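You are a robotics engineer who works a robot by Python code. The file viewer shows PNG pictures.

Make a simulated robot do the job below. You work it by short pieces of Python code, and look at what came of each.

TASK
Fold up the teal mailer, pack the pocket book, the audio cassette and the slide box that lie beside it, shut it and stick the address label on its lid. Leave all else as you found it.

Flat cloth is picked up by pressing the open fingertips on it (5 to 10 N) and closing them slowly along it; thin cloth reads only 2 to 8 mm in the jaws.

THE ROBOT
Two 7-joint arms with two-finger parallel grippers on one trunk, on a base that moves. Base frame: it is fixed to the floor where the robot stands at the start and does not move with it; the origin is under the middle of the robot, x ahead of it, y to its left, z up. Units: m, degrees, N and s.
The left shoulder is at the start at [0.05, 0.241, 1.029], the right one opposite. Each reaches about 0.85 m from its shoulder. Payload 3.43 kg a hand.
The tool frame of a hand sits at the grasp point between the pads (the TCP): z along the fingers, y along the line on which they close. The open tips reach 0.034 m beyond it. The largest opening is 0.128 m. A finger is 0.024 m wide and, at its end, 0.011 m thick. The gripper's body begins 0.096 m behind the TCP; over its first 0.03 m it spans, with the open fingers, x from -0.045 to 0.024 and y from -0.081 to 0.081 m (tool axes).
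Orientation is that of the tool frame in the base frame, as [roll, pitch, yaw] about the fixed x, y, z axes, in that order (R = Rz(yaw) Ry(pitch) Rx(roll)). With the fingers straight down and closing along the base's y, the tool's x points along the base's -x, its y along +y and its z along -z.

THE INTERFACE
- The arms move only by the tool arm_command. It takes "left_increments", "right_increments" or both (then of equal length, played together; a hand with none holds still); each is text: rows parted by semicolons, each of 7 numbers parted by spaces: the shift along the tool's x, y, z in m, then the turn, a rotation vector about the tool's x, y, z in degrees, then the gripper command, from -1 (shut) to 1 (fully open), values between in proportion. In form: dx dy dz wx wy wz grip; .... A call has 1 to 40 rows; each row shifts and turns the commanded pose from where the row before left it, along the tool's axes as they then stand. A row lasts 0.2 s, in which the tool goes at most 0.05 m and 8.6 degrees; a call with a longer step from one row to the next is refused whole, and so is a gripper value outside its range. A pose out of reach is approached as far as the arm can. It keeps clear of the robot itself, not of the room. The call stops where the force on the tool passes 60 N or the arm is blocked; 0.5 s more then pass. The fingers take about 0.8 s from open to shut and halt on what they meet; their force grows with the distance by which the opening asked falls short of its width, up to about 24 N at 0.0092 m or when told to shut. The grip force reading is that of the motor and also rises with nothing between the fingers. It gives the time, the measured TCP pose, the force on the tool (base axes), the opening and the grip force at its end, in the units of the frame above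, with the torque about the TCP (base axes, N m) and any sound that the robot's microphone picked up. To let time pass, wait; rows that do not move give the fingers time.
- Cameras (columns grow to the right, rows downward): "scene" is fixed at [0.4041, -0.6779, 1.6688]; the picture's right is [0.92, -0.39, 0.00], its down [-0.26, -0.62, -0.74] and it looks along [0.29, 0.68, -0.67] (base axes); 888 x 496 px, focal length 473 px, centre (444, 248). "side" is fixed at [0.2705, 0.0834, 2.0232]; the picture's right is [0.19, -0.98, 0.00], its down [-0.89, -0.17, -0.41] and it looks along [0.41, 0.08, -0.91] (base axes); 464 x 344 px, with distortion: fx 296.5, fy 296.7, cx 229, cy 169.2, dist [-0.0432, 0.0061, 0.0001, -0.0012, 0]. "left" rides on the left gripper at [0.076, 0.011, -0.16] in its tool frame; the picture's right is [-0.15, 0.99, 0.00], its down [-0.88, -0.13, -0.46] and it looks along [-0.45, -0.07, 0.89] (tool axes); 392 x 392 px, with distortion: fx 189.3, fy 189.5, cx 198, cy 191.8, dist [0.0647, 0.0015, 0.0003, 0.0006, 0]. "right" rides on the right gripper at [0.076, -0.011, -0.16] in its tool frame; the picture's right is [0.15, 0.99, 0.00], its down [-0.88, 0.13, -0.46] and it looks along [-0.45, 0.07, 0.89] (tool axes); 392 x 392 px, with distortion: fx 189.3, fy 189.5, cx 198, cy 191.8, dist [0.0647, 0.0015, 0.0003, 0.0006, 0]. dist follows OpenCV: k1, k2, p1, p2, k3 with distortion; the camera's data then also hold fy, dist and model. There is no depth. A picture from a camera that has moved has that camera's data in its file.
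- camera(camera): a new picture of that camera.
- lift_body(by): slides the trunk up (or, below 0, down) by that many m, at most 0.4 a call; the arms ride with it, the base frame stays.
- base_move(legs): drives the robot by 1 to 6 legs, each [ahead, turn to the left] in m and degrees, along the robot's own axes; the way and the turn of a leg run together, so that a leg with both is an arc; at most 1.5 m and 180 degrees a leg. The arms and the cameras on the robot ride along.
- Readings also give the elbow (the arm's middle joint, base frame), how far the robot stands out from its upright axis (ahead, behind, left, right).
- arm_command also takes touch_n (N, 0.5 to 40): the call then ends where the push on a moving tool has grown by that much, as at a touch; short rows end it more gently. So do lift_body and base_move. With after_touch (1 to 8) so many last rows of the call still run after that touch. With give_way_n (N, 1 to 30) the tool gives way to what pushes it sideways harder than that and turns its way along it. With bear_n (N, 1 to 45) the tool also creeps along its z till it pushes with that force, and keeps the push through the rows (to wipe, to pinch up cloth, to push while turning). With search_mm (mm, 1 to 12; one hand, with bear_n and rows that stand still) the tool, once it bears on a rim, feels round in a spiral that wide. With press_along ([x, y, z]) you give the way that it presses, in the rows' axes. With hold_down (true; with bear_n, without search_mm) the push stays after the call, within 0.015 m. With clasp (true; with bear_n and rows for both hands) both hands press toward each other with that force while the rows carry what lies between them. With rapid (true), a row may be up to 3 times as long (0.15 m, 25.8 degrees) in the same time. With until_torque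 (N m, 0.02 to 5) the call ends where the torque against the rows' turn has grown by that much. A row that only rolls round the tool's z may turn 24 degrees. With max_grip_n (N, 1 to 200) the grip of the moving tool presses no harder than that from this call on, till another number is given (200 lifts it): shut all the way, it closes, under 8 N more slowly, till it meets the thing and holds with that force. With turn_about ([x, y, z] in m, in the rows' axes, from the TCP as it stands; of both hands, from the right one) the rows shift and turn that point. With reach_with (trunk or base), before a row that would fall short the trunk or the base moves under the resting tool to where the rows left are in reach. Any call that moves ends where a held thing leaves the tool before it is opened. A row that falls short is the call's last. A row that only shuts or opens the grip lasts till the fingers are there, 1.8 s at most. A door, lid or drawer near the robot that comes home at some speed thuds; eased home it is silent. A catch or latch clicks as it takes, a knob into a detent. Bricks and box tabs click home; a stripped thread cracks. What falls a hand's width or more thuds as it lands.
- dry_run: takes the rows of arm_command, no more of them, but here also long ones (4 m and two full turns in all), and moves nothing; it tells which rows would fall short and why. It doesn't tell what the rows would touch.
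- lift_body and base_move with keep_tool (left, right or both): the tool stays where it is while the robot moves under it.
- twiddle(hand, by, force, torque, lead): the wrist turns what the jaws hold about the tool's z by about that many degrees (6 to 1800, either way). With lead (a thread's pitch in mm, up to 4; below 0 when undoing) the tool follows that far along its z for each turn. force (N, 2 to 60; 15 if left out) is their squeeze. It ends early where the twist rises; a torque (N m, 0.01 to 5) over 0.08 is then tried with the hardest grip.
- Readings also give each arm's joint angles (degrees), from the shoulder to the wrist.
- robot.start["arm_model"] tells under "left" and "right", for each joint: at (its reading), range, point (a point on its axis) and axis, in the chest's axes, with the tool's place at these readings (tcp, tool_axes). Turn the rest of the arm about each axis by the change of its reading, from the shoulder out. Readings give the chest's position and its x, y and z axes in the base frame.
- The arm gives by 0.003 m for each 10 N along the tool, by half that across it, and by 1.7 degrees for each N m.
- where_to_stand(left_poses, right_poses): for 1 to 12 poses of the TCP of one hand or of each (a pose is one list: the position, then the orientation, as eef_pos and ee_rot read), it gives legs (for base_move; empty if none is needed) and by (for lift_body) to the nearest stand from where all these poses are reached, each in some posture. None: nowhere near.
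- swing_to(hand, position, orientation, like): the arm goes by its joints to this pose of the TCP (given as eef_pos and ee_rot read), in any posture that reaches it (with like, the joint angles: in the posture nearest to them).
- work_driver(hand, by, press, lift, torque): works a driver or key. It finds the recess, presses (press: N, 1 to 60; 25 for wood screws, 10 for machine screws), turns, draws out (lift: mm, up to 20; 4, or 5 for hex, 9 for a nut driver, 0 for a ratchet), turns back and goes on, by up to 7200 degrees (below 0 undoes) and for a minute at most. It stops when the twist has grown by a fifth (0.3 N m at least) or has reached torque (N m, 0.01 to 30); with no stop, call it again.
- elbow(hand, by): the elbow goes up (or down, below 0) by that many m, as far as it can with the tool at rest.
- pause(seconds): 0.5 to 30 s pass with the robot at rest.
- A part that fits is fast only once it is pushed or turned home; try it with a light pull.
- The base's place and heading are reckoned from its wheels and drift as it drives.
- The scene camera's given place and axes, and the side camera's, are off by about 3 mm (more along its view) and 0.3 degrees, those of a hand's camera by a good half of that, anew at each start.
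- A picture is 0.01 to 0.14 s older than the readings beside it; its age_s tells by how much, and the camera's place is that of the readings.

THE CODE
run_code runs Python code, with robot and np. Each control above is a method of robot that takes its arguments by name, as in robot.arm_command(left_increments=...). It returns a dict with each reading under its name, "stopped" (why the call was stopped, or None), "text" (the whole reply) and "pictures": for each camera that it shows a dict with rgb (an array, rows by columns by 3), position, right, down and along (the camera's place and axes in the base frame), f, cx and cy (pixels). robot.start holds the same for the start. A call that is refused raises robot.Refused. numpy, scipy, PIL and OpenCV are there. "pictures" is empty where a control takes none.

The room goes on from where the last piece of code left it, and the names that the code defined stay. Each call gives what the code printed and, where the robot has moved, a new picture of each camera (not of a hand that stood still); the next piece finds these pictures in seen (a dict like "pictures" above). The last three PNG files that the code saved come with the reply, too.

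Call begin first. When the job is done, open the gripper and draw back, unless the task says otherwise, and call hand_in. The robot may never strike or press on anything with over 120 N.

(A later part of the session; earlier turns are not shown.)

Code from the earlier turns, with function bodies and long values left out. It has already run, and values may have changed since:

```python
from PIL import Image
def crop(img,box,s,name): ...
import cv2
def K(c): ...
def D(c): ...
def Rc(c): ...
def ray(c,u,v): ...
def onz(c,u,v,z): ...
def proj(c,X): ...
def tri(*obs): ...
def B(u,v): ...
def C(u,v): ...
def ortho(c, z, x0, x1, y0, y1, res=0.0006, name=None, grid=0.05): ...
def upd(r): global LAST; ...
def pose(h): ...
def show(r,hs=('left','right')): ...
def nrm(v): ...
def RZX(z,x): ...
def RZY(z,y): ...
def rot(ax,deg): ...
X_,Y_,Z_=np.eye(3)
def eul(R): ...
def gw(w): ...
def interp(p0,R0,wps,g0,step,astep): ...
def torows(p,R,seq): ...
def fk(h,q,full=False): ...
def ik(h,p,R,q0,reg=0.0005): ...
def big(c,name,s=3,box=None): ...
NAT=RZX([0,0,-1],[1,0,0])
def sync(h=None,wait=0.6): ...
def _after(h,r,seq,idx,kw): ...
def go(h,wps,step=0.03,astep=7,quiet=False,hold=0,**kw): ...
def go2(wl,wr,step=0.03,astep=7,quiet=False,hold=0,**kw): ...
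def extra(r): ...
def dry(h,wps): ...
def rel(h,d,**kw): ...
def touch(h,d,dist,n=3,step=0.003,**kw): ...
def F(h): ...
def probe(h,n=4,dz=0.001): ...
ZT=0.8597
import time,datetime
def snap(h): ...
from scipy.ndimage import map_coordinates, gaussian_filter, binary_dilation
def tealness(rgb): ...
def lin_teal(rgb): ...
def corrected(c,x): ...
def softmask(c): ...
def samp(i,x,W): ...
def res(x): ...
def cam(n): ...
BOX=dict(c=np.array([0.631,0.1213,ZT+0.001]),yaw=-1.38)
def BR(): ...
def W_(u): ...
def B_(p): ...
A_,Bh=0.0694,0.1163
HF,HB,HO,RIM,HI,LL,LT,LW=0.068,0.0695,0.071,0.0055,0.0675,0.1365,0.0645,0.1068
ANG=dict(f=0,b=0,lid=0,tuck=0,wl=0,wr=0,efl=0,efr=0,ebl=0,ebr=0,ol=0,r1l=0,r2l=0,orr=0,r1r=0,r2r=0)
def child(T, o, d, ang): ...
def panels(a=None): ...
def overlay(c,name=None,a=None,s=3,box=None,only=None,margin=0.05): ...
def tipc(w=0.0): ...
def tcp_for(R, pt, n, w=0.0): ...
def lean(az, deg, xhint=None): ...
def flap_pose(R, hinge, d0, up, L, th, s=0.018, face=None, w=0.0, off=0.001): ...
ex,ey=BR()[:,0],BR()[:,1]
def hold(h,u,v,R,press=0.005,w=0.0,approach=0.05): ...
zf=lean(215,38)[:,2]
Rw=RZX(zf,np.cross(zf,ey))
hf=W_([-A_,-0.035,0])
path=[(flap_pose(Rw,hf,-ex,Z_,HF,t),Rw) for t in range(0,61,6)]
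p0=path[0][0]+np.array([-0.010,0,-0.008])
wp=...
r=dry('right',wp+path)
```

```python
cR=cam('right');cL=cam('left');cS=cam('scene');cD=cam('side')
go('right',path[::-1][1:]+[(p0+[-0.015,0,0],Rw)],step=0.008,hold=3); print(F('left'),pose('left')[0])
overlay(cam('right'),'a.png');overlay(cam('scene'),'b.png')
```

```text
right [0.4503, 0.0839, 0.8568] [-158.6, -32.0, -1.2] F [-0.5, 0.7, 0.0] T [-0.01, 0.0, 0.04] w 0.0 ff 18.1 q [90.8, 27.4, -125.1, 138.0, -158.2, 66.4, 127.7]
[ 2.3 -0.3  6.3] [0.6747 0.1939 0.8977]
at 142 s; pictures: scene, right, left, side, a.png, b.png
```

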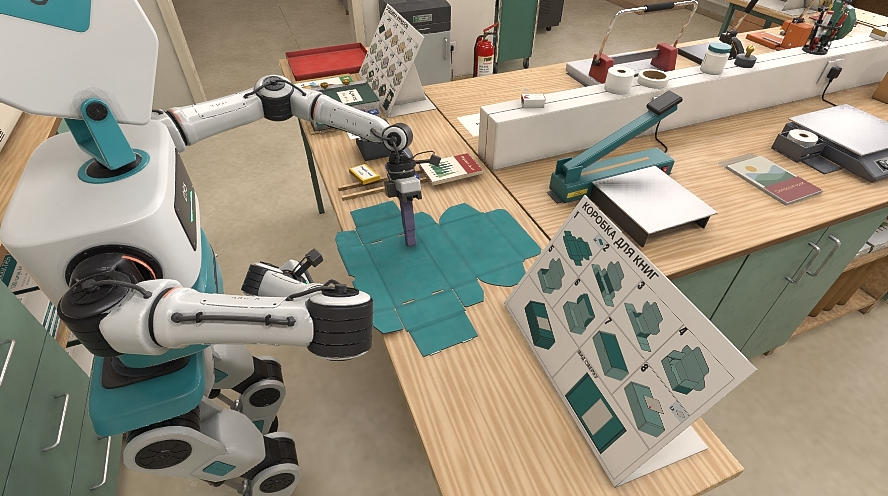

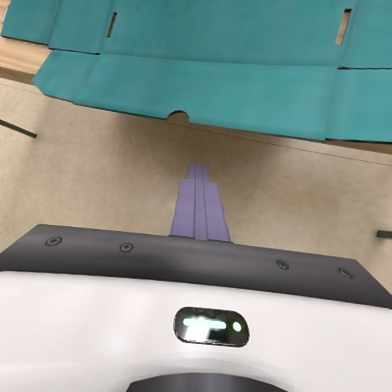

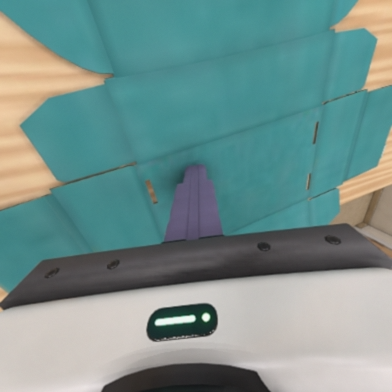

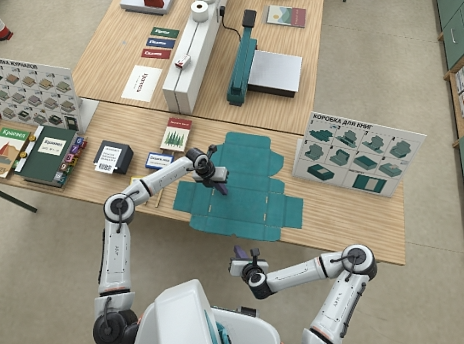

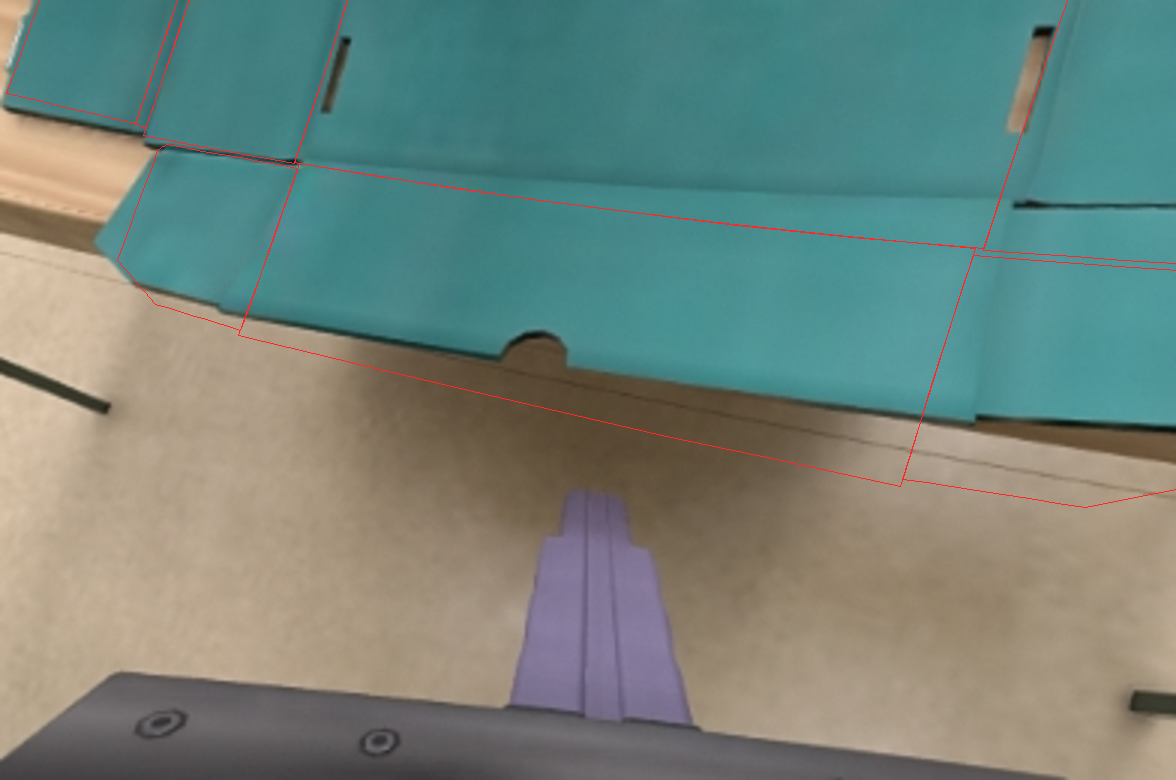

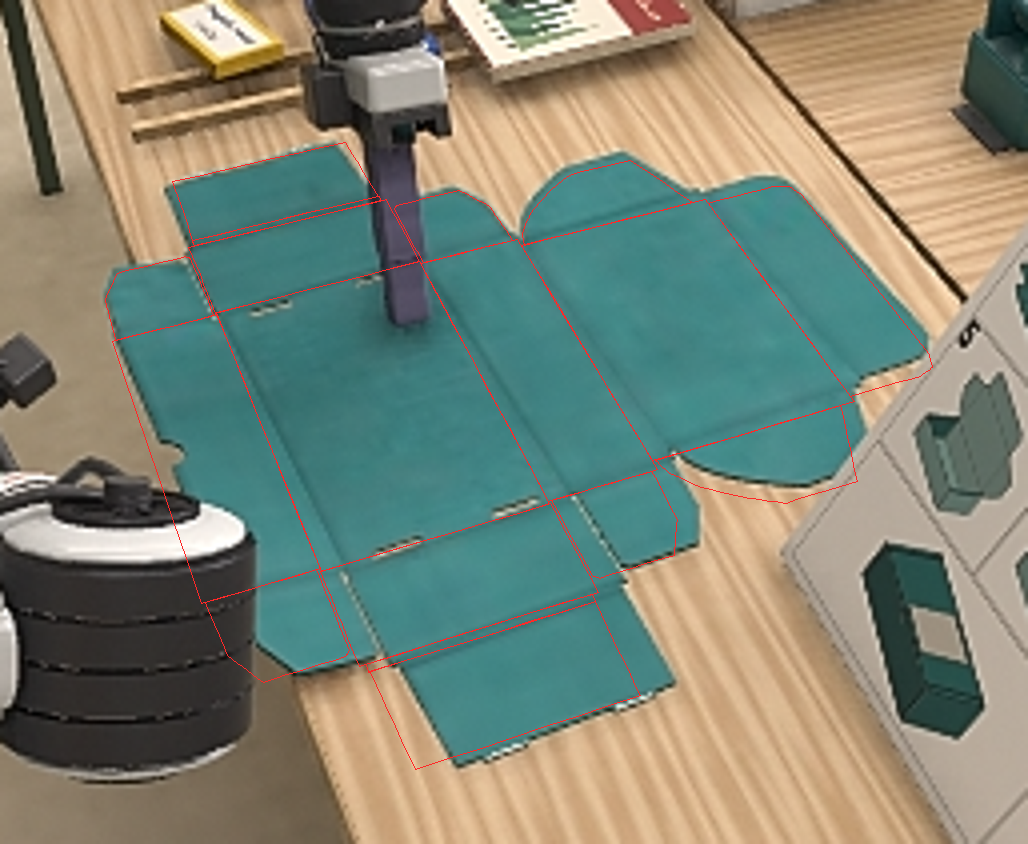

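```python
def masks(c):
    a=cv2.GaussianBlur(c['rgb'],(0,0),0.6).astype(float); t=(a[...,1]-a[...,0])/(a[...,1]+a[...,0]+6)
    teal=(t>0.07)&(a[...,1]>a[...,2]-0.18*a[...,1])&(a[...,1]>30)
    bg=(a[...,0]>a[...,1]+4)&(a[...,1]>a[...,2]+0.09*a[...,0])&(a[...,0]>60)
    near=binary_dilation(teal,iterations=2)&binary_dilation(bg,iterations=2)
    valid=teal|bg|near
    if c['rgb'].shape[0]==392: valid[232:]=False
    return teal.astype(np.float32),valid
def render(c,pn,box,ss=3):
    im=np.zeros(((box[3]-box[1])*ss,(box[2]-box[0])*ss),np.uint8)
    for n,pl in pn.items():
        q=(pl[:,None]+(np.roll(pl,-1,0)-pl)[:,None]*np.linspace(0,1,5)[:-1,None]).reshape(-1,3)
        p=(q-c['position'])@Rc(c).T
        if (p[:,2]<0.02).any(): continue
        uv=proj(c,q); uv=np.clip(uv,-3000,3000)
        cv2.fillPoly(im,[np.round((((uv-[box[0],box[1]])+0.5)*ss-0.5)*16).astype(np.int32)],255,cv2.LINE_8,4)
    return cv2.resize(im,(box[2]-box[0],box[3]-box[1]),interpolation=cv2.INTER_AREA).astype(np.float32)/255
def getp(k): return BOX['c'][0]*1000 if k=='x' else BOX['c'][1]*1000 if k=='y' else BOX['yaw'] if k=='yaw' else ANG[k]
def setp(k,v):
    global ex,ey
    if k=='x': BOX['c'][0]=v/1000
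    elif k=='y': BOX['c'][1]=v/1000
    elif k=='yaw': BOX['yaw']=v; ex,ey=BR()[:,0],BR()[:,1]
    else: ANG[k]=v
def fit(cams,keys,sig=(5,2.5,1.2),it=5):
    data=[]
    for c in cams:
        m,v=masks(c)
        if c['rgb'].shape[0]==392: box=(0,0,392,232)
        else:
            uv=proj(c,np.vstack(list(panels().values()))); box=(max(0,int(uv[:,0].min()-20)),max(0,int(uv[:,1].min()-20)),min(m.shape[1],int(uv[:,0].max()+20)),min(m.shape[0],int(uv[:,1].max()+20)))
        sl=(slice(box[1],box[3]),slice(box[0],box[2])); data.append((c,m[sl],v[sl].astype(np.float32),box))
    def rs(x,s):
        for k,v in zip(keys,x): setp(k,v)
        pn=panels(); return np.concatenate([cv2.GaussianBlur((render(c,pn,b)-m)*v,(0,0),s).ravel() for c,m,v,b in data])
    x=np.array([getp(k) for k in keys],float); x0=x.copy(); st=np.array([1.0 if k in('x','y') else 0.4 if k=='yaw' else 2.0 for k in keys])
    for s in sig:
        for i in range(it):
            r0=rs(x,s); J=np.stack([(rs(x+e*st,s)-rs(x-e*st,s))/2 for e in np.eye(len(x))],1)
            Hh=J.T@J+np.eye(len(x))*0.02; dx=-np.linalg.solve(Hh,J.T@r0+0.02*(x-x0)/st*0.3); dx=np.clip(dx,-6,6)
            for a in (1.5,0.7,0.3):
                if (rs(x+a*dx*st,s)**2).sum()<(r0**2).sum(): x=x+a*dx*st; break
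            else: break
    r0=rs(x,sig[-1]); sdv=np.sqrt(np.diag(np.linalg.inv(Hh)))*st
    print('fit',{k:(round(v,1),round(e,1)) for k,v,e in zip(keys,x.tolist(),sdv.tolist())},'res',round(float((r0**2).sum())))
def cams(*n): return [cam(k) for k in (n or('left','right','scene','side'))]
def sheet(cs,name,s=3,**kw):
    ims=[overlay(c,s=s,**kw) for c in cs]; w=max(i.width for i in ims); ims=[i.resize((w,int(i.height*w/i.width))) for i in ims]
    S_=Image.new('RGB',(w,sum(i.height for i in ims))); y=0
    for i in ims: S_.paste(i,(0,y)); y+=i.height
    S_.save(name)
cs=cams(); t=time.time(); fit(cs,['x','y','yaw','f']); print(time.time()-t); sheet(cs[:2],'a.png')
```

```text
fit {'x': (635.3, 0.1), 'y': (119.7, 0.1), 'yaw': (2.1, 0.0), 'f': (12.8, 0.2)} res 2233
4.6621973514556885
at 142 s; pictures: a.png
```

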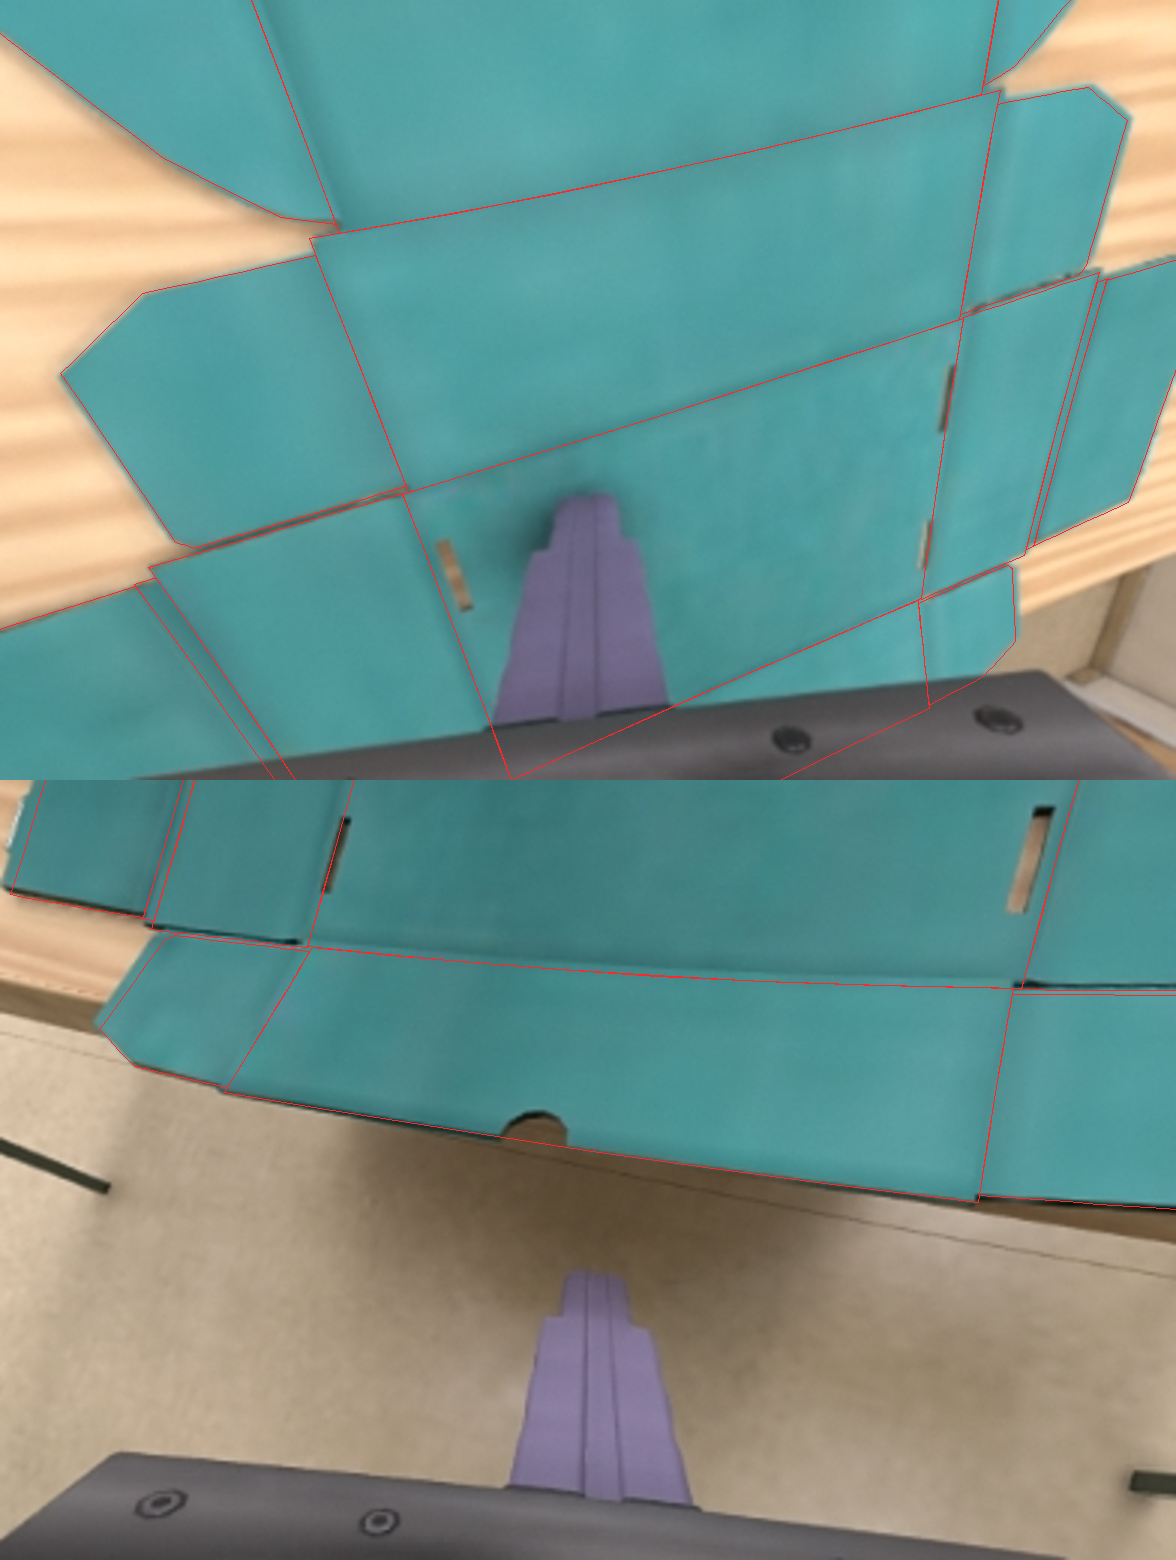

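```python
def sweep(R,hinge,d0,up,L,ths,s=0.016,face=None,w=0.0):
    face=np.array([0.012,0,0]) if face is None else face
    m=R@nrm(face); out=[]
    for th in ths:
        t=np.radians(th); n=np.sin(t)*d0-np.cos(t)*up
        lead=R[:,2]@n<0
        out.append((flap_pose(R,hinge,d0,up,L-s if lead else L,th,0 if lead else s,face,w),R))
    return out
rel('left',[0,0,0.03],quiet=True)
hold('left',-0.012,0.0,lean(70,28),press=0.009,approach=0.025)
zf=lean(215,38)[:,2]; Rw=RZX(zf,np.cross(zf,ey)); hf=W_([-A_,-0.025,0])
path=sweep(Rw,hf,-ex,Z_,HF,range(6,127,6))
dry('right',path[::3])
go('right',path[:5],step=0.006,hold=3); print(F('left'))
go('right',path[5:10],step=0.006,hold=3); print(F('left'))
go('right',path[10:15],step=0.006,hold=3); print(F('left'))
ANG['f']=90; cs=cams(); fit(cs,['x','y','yaw','f']); sheet([cs[1],cs[2]],'a.png')
```

```text
left [0.6301, 0.136, 0.8977] [153.0, 8.0, -4.1] F [-2.2, 2.5, 10.3] T [0.0, 0.02, -0.03] w 0.0 ff 18.8 q [90.4, 18.7, -105.2, 66.0, -56.0, 65.5, 35.3]
DRY right 7 every row is in reach
right [0.4878, 0.0825, 0.9038] [-160.7, -33.1, 2.3] F [-2.5, -0.9, -2.1] T [-0.02, 0.09, 0.0] w 0.0 ff 17.5 q [101.4, 29.7, -122.8, 135.7, -145.8, 58.5, 119.4]
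[-0.8  1.8  9.5]
right [0.5116, 0.0795, 0.9266] [-160.4, -33.1, 2.4] F [-4.6, 0.4, -1.5] T [0.02, 0.06, 0.09] w 0.0 ff 17.6 q [105.9, 32.0, -121.1, 133.2, -138.1, 53.9, 113.1]
[2.8 0.5 9.7]
right [0.5368, 0.0789, 0.9344] [-160.5, -32.9, 2.5] F [-4.5, 0.2, -1.3] T [0.0, 0.12, 0.02] w 0.0 ff 17.9 q [108.6, 31.9, -121.4, 129.1, -133.1, 49.9, 108.8]
[ 3.  -0.2  8.8]
fit {'x': (639.0, 0.1), 'y': (116.8, 0.2), 'yaw': (3.2, 0.0), 'f': (78.3, 0.6)} res 2646
at 154 s; pictures: scene, right, left, side, a.png
```

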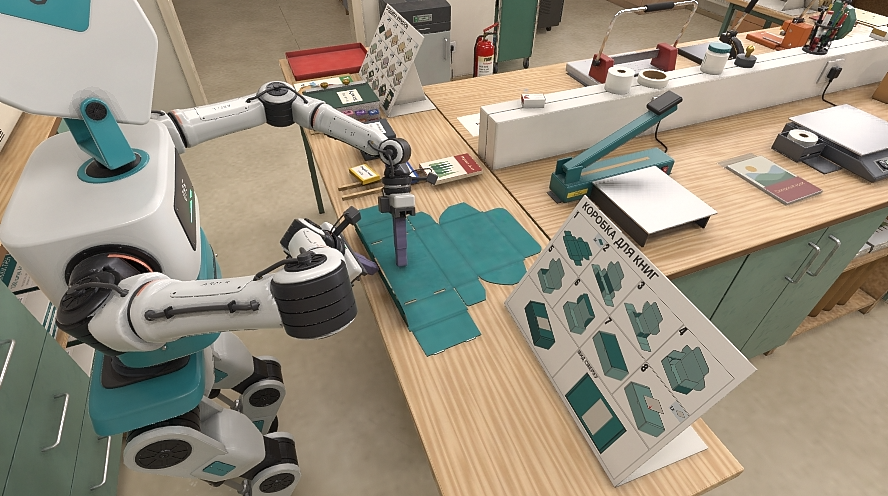

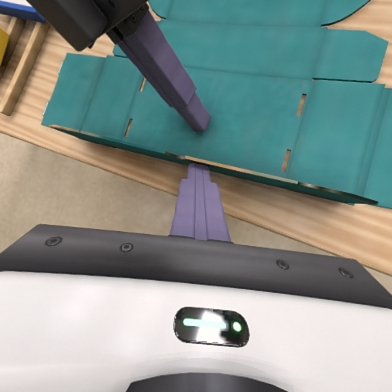

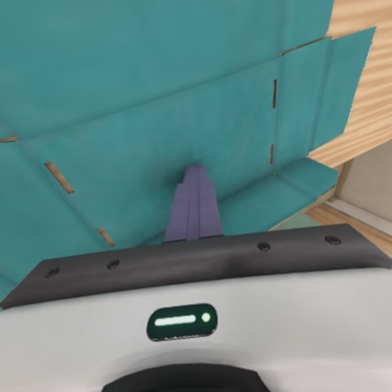

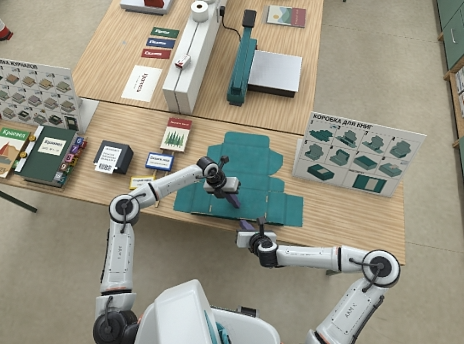

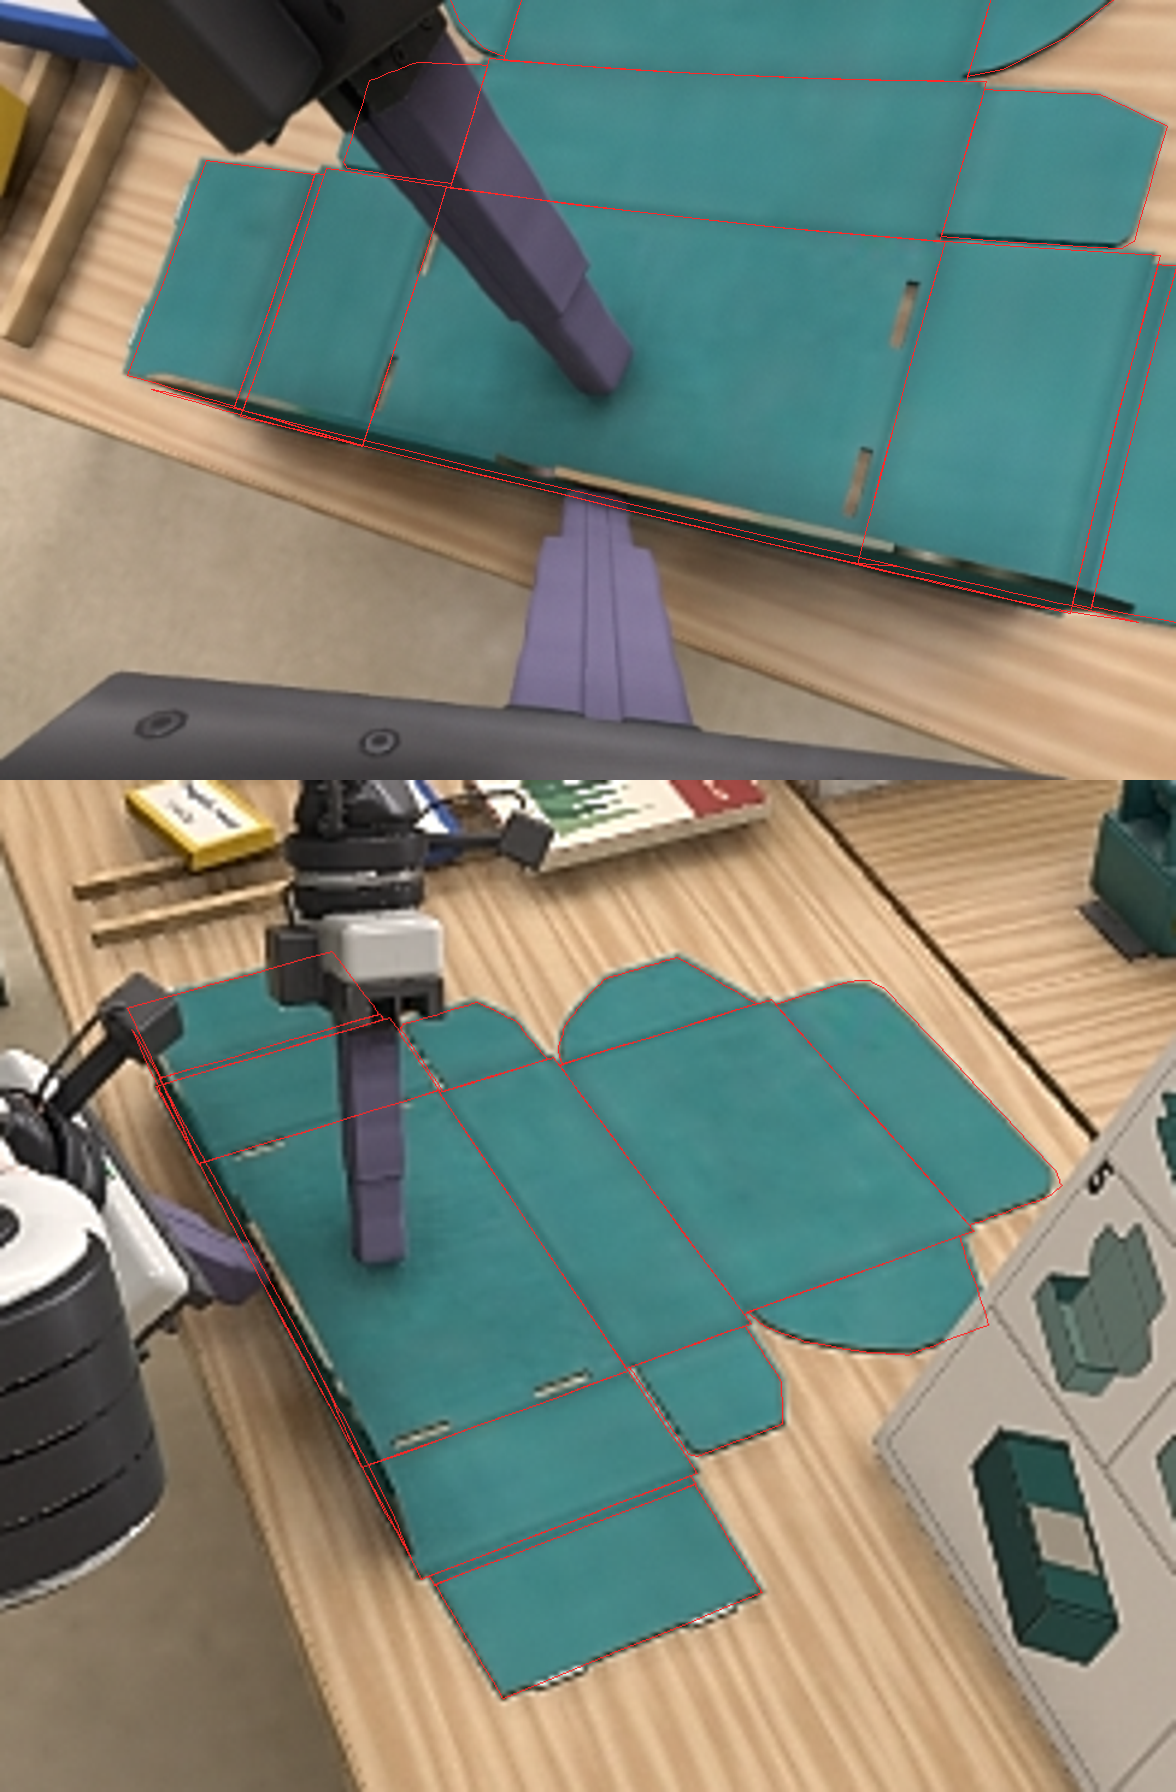

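```python
rel('left',[0,0,-0.003],quiet=True,hold=1)
hf=W_([-A_,-0.025,0])
path=sweep(Rw,hf,-ex,Z_,HF,range(90,121,5))
go('right',path,step=0.006,hold=3); print(F('left'))
ANG['f']=120; c1=cam('right'); c1s=cam('scene'); sheet([c1,c1s],'b.png')
go('right',sweep(Rw,hf,-ex,Z_,HF,range(115,59,-10)),step=0.008,hold=3)
ANG['f']=88; cs=cams(); fit(cs,['x','y','yaw']); sheet([cs[1],cs[2]],'a.png')
```

```text
right [0.5657, 0.0781, 0.9313] [-160.2, -33.4, 2.4] F [-4.9, 2.7, 1.9] T [0.05, 0.06, 0.08] w 0.0 ff 18.1 q [108.9, 31.8, -122.4, 123.6, -130.6, 45.3, 104.2]
[ 3.4 -1.2 12.1]
right [0.5243, 0.0739, 0.9284] [-160.6, -33.3, 2.1] F [0.0, 0.3, 0.0] T [0.0, -0.02, 0.0] w 0.0 ff 18.0 q [108.3, 32.8, -122.2, 131.9, -136.0, 51.5, 111.4]
fit {'x': (639.8, 0.1), 'y': (116.1, 0.2), 'yaw': (3.4, 0.0)} res 3013
at 160 s; pictures: scene, right, side, b.png, a.png
```

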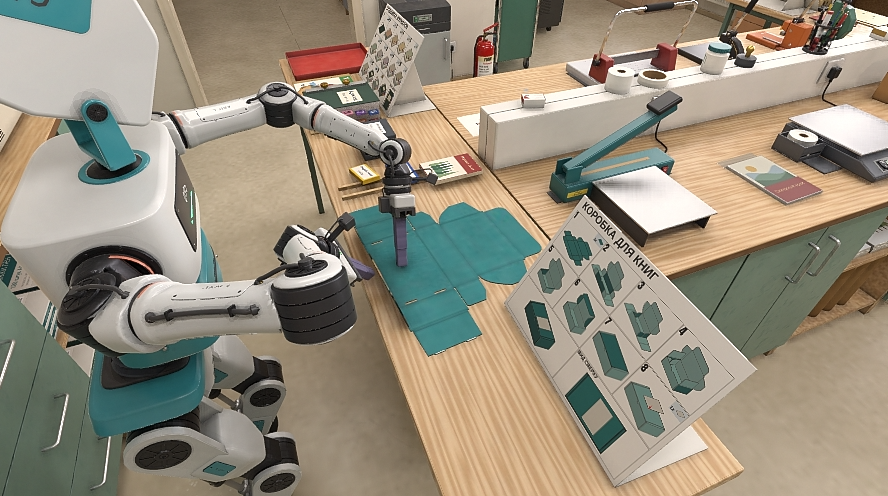

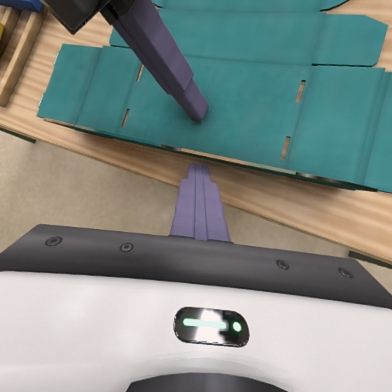

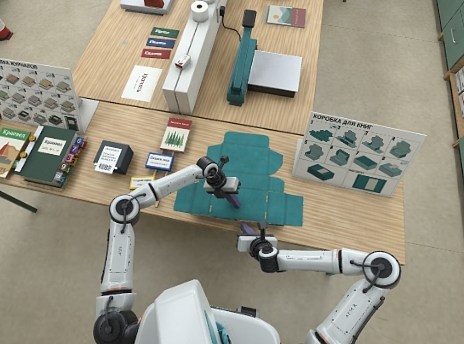

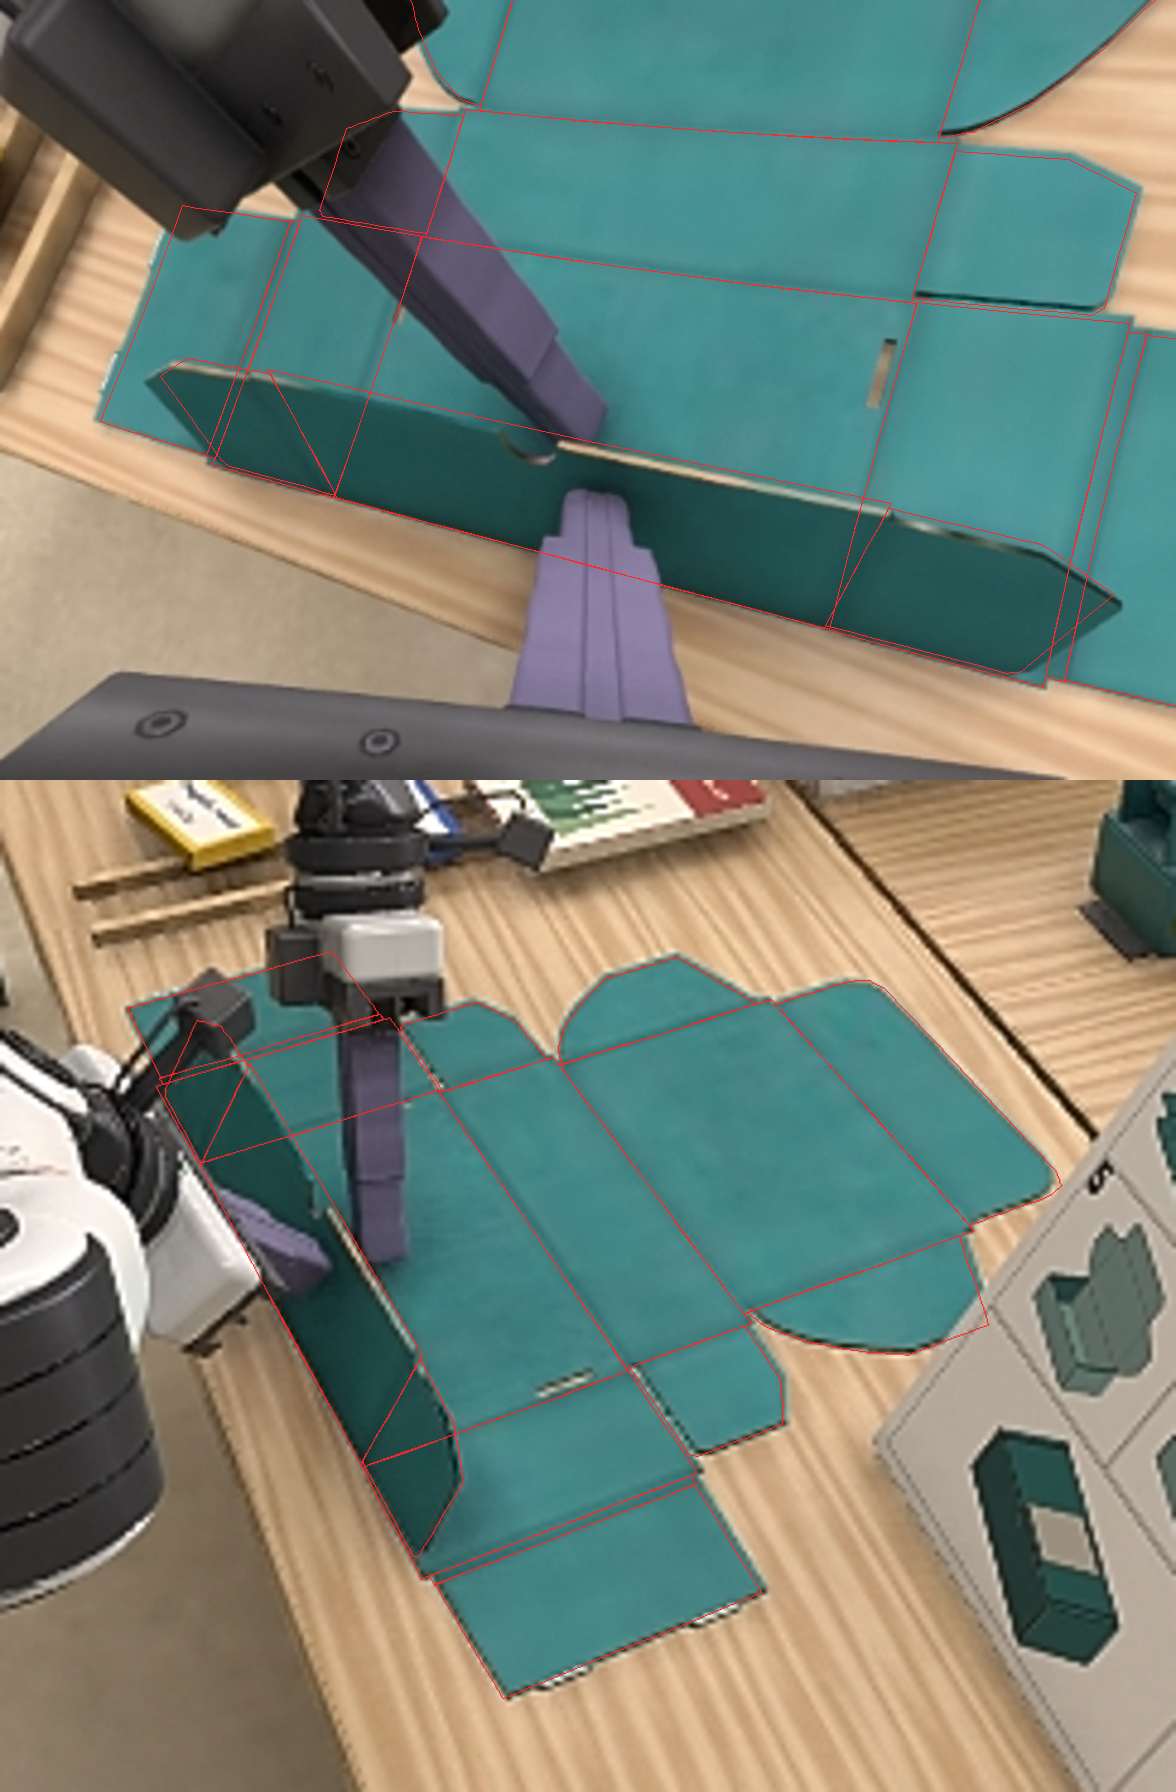

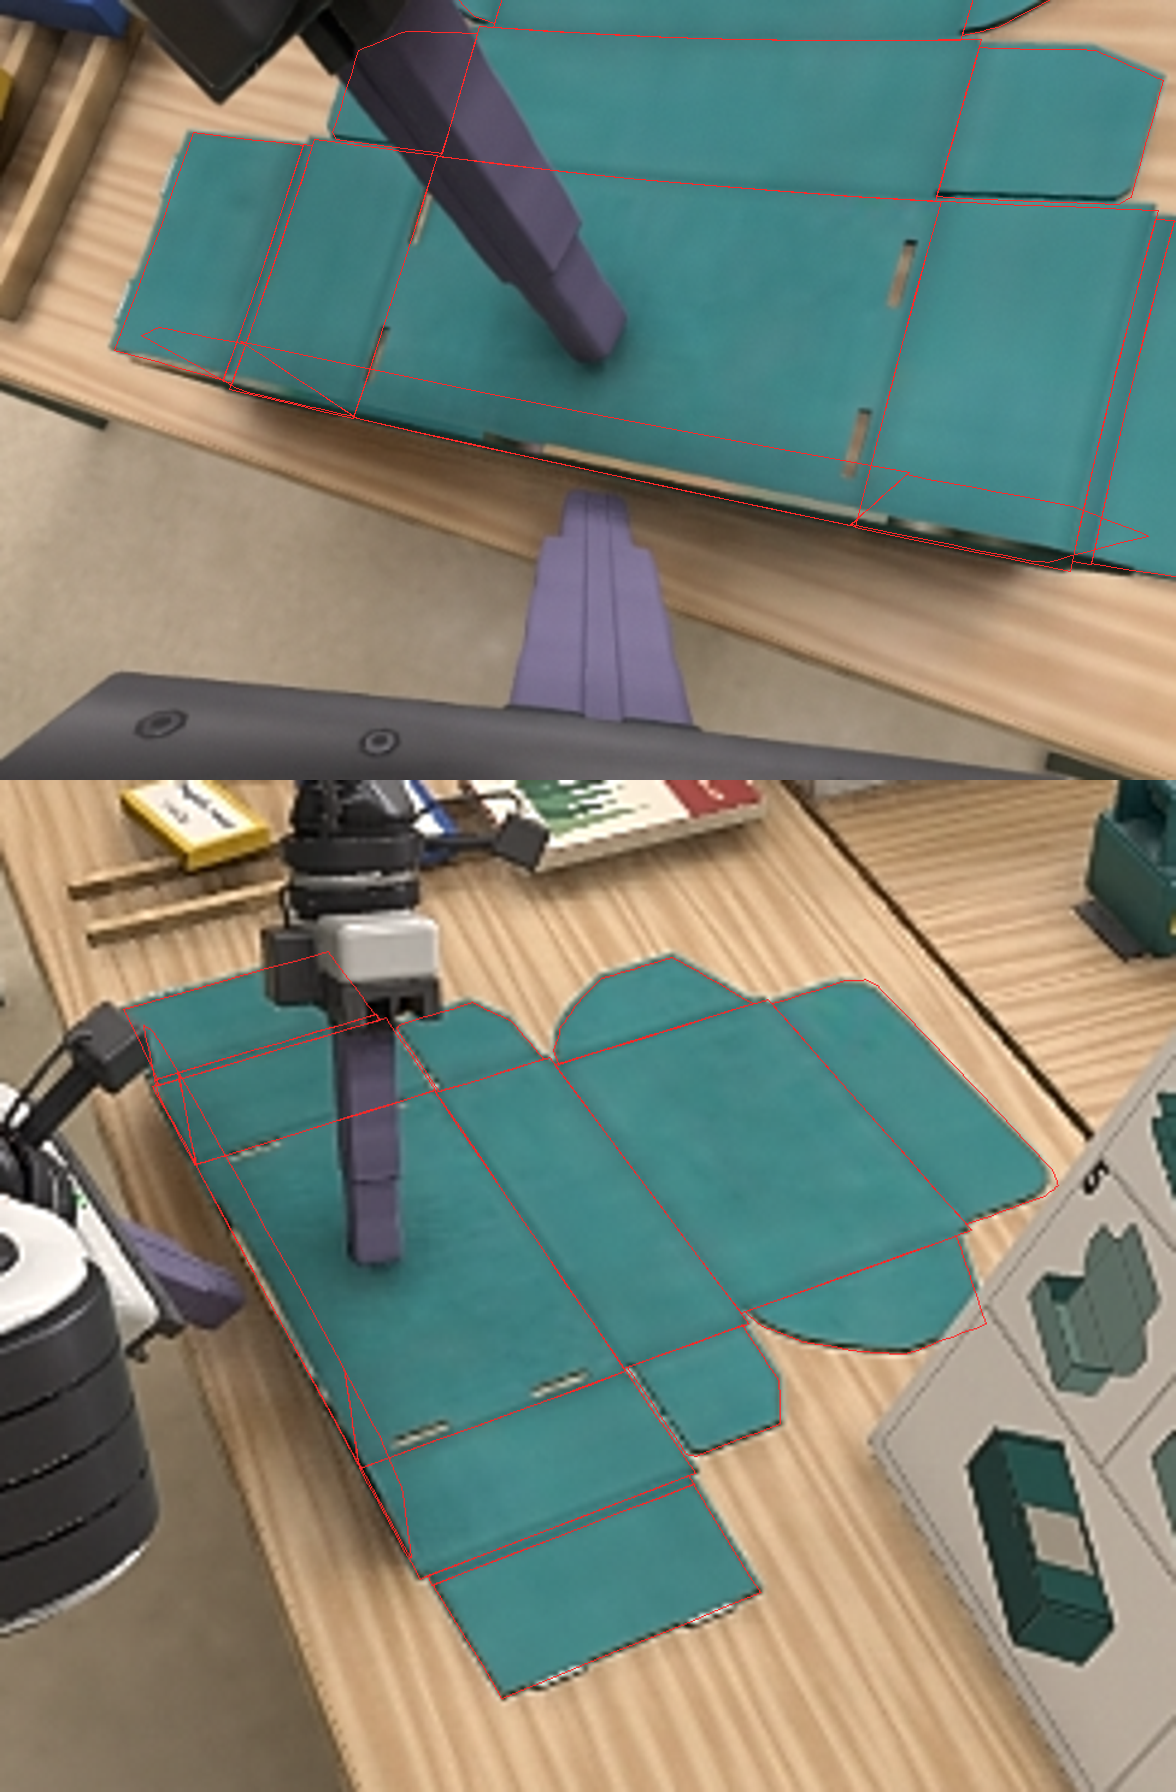

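```python
def ang_px(c,key,panel,i,j,u,v,rng=(0,180),s=3,off=(0,0)):
    u=u/s-0.5+off[0];v=v/s-0.5+off[1];best=[]
    for t in np.arange(*rng,0.5):
        pl=panels({key:t})[panel]; q=proj(c,np.linspace(pl[i],pl[j],200)); best.append((np.hypot(q[:,0]-u,q[:,1]-v).min(),t))
    return min(best)[::-1]
print(ang_px(cs[1],'f','f',1,2,720,483),ang_px(c1,'f','f',1,2,720,476))
rel('left',[0,0,0.025],quiet=True)
hold('left',0.003,0.0,lean(70,28),press=0.012,approach=0.012)
hf=W_([-A_,-0.025,0]); zf=lean(215,38)[:,2]; Rw=RZX(zf,np.cross(zf,ey))
go('right',sweep(Rw,hf,-ex,Z_,HF,range(70,136,5),s=0.018),step=0.008,hold=3); print(F('left'))
c1=cam('right'); overlay(c1,'b.png',dict(f=135))
print(robot.pause(seconds=3)['right_force'],robot.pause(seconds=3)['right_force'])
go('right',sweep(Rw,hf,-ex,Z_,HF,range(125,59,-10),s=0.018),step=0.008,hold=3)
c2=cam('right'); overlay(c2,'a.png',dict(f=88))
```

```text
(np.float64(77.0), np.float64(0.2175899810602817)) (np.float64(116.5), np.float64(0.581678989684179))
left [0.6477, 0.1308, 0.8956] [152.7, 8.2, -4.5] F [-4.1, 2.2, 14.8] T [-0.03, -0.01, 0.0] w 0.0 ff 18.5 q [89.1, 15.0, -103.8, 57.6, -54.9, 68.8, 31.3]
right [0.5756, 0.0749, 0.9216] [-160.8, -33.7, 3.4] F [-5.3, -0.3, 2.5] T [-0.03, 0.02, 0.05] w 0.0 ff 17.8 q [107.1, 31.3, -123.4, 120.9, -132.3, 43.5, 102.9]
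[ 0.7  0.8 12.8]
[-3.8, 0.3, 2.1] [-3.6, 0.1, 2.0]
right [0.5231, 0.073, 0.9276] [-160.9, -33.9, 3.4] F [0.2, -0.6, 0.1] T [-0.01, -0.01, 0.0] w 0.0 ff 17.6 q [106.5, 33.4, -122.0, 131.8, -138.0, 51.6, 110.3]
at 177 s; pictures: scene, left, side, b.png, a.png
```

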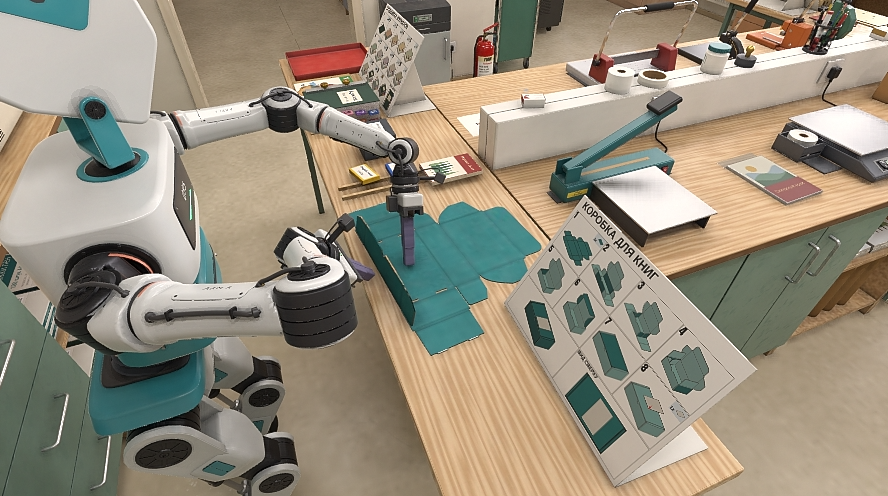

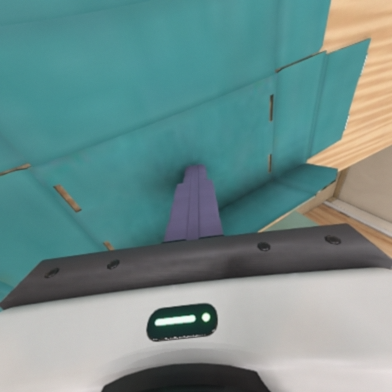

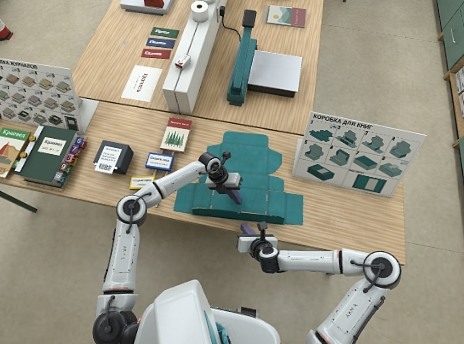

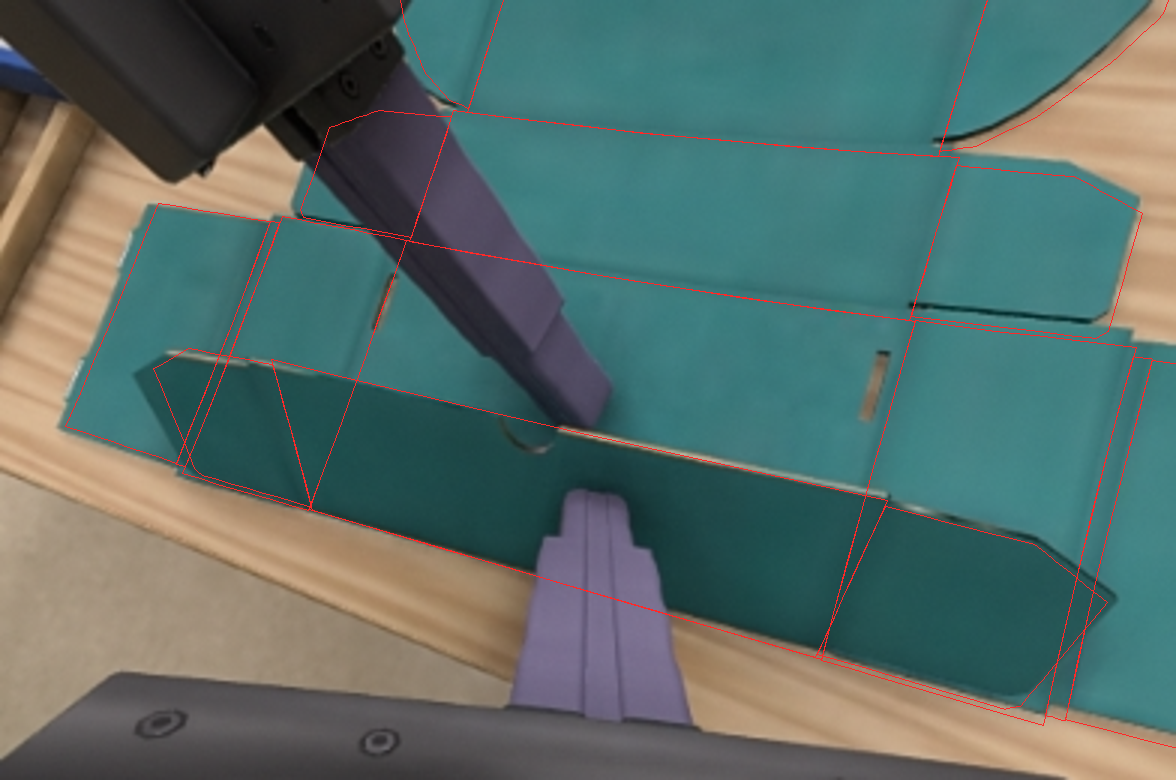

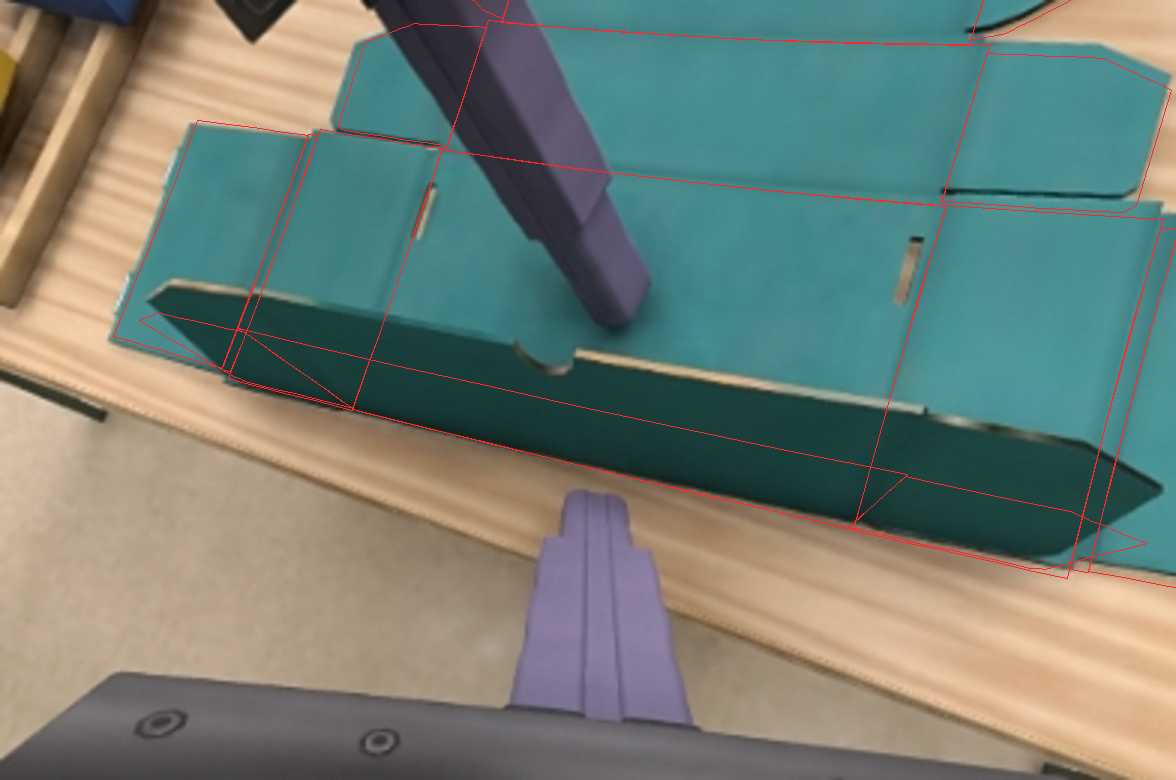

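```python
def gboxes(h,w):
    s=1 if h=='left' else -1; B={}
    for k in(1,-1):
        a=sorted([k*w/2,k*(w/2+0.011)]); b=sorted([k*w/2,k*(w/2+0.016)])
        B[f'tip{k}']=([-0.012,a[0],-0.012],[0.012,a[1],0.034]); B[f'fin{k}']=([-0.015,b[0],-0.096],[0.015,b[1],-0.012])
    B['body']=([-0.048,-0.082,-0.16],[0.026,0.082,-0.096]); B['wrist']=([-0.046,-0.046,-0.28],[0.046,0.046,-0.16])
    B['cam']=([0.04,s*0.011-0.022,-0.205],[0.108,s*0.011+0.022,-0.15]); return B
def ppts(pl,d=0.005):
    o=pl[0]; e1=nrm(pl[1]-o); n=nrm(np.cross(pl[1]-o,pl[-1]-o)); e2=np.cross(n,e1); q=np.stack([(pl-o)@e1,(pl-o)@e2],1)
    g=np.stack(np.meshgrid(np.arange(q[:,0].min(),q[:,0].max(),d),np.arange(q[:,1].min(),q[:,1].max(),d)),-1).reshape(-1,2)
    from matplotlib.path import Path
    g=g[Path(q).contains_points(g)]; ed=np.vstack([np.linspace(pl[i],pl[(i+1)%len(pl)],max(2,int(np.linalg.norm(pl[i]-pl[(i+1)%len(pl)])/0.002))) for i in range(len(pl))])
    return np.vstack([o+g[:,:1]*e1+g[:,1:]*e2,ed])
try: import matplotlib
except Exception:
    def ppts(pl,d=0.005):
        c=pl.mean(0); ed=np.vstack([np.linspace(pl[i],pl[(i+1)%len(pl)],max(2,int(np.linalg.norm(pl[i]-pl[(i+1)%len(pl)])/0.003))) for i in range(len(pl))])
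        return np.vstack([ed]+[c+(ed[::2]-c)*k for k in np.arange(0.06,0.99,0.07)])
def boxpts(lo,hi,d=0.01):
    return np.stack(np.meshgrid(*[np.linspace(a,b,max(2,int((b-a)/d)+1)) for a,b in zip(lo,hi)]),-1).reshape(-1,3)
OBST={'sign':ppts(np.array([[0.80,-0.083,0.86],[0.944,-0.095,1.132],[0.93,-0.512,1.126],[0.787,-0.5,0.86]]),0.01),
 'book':boxpts([0.82,0.393,0.87],[1.0,0.505,0.90]),'cass':boxpts([0.72,0.425,0.87],[0.80,0.54,0.895]),'slide':boxpts([0.615,0.47,0.86],[0.70,0.58,0.905]),
 'rail':boxpts([0.56,0.432,0.86],[0.82,0.495,0.875]),'disp':boxpts([0.66,0.61,0.86],[0.81,0.74,0.94]),'block':boxpts([1.015,0.40,0.86],[1.1,0.53,1.02])}
def sdbox(q,lo,hi):
    lo,hi=np.array(lo),np.array(hi); d=np.abs(q-(lo+hi)/2)-(hi-lo)/2; return np.linalg.norm(np.maximum(d,0),axis=1)+np.minimum(d.max(1),0)
def clear(h,p,R,w=0.0,a=None,thr=0.012,other=None):
    G=gboxes(h,w); out=[]; obj={n:ppts(pl) for n,pl in panels(a).items()}; obj.update(OBST)
    if other is not None:
        h2='left' if h=='right' else 'right'; obj['otherhand']=np.vstack([boxpts(*b,0.008) for b in gboxes(h2,other[2]).values()])@other[1].T+other[0]
    for n,pts in obj.items():
        q=(pts-p)@R; d={k:sdbox(q,*b).min() for k,b in G.items()}; k=min(d,key=d.get)
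        if d[k]<thr: out.append(f'{n}/{k}:{d[k]*1000:.0f}')
    for k,b in G.items():
        c=boxpts(*b,1)@R.T+p; c=c[c[:,0]>0.52]
        if len(c) and c[:,2].min()-ZT<thr: out.append(f'table/{k}:{(c[:,2].min()-ZT)*1000:.0f}')
    return out
rel('left',[0,0,0.02],quiet=True)
go2([([0.58,0.30,1.02],NAT)],[([0.50,0.04,1.0],lean(215,20)),([0.50,-0.02,1.02],NAT)],quiet=True)
r=upd(robot.base_move(legs=[[0.12,0]])); print(r['robot x, y, heading']); sync(wait=10)
go2([([0.66,0.27,1.0],rot(Z_,-90)@NAT)],[([0.62,-0.03,1.0],rot(Z_,90)@NAT)],quiet=True,hold=2,astep=8)
ANG['f']=98; cs=cams(); fit(cs[:2],['x','y','yaw']); sheet(cs[:2],'a.png')
```

```text
[0.2186, 0.116, -0.3]
fit {'x': (642.3, 0.1), 'y': (120.1, 0.3), 'yaw': (3.6, 0.1)} res 2174
at 195 s; pictures: scene, right, left, side, a.png
```

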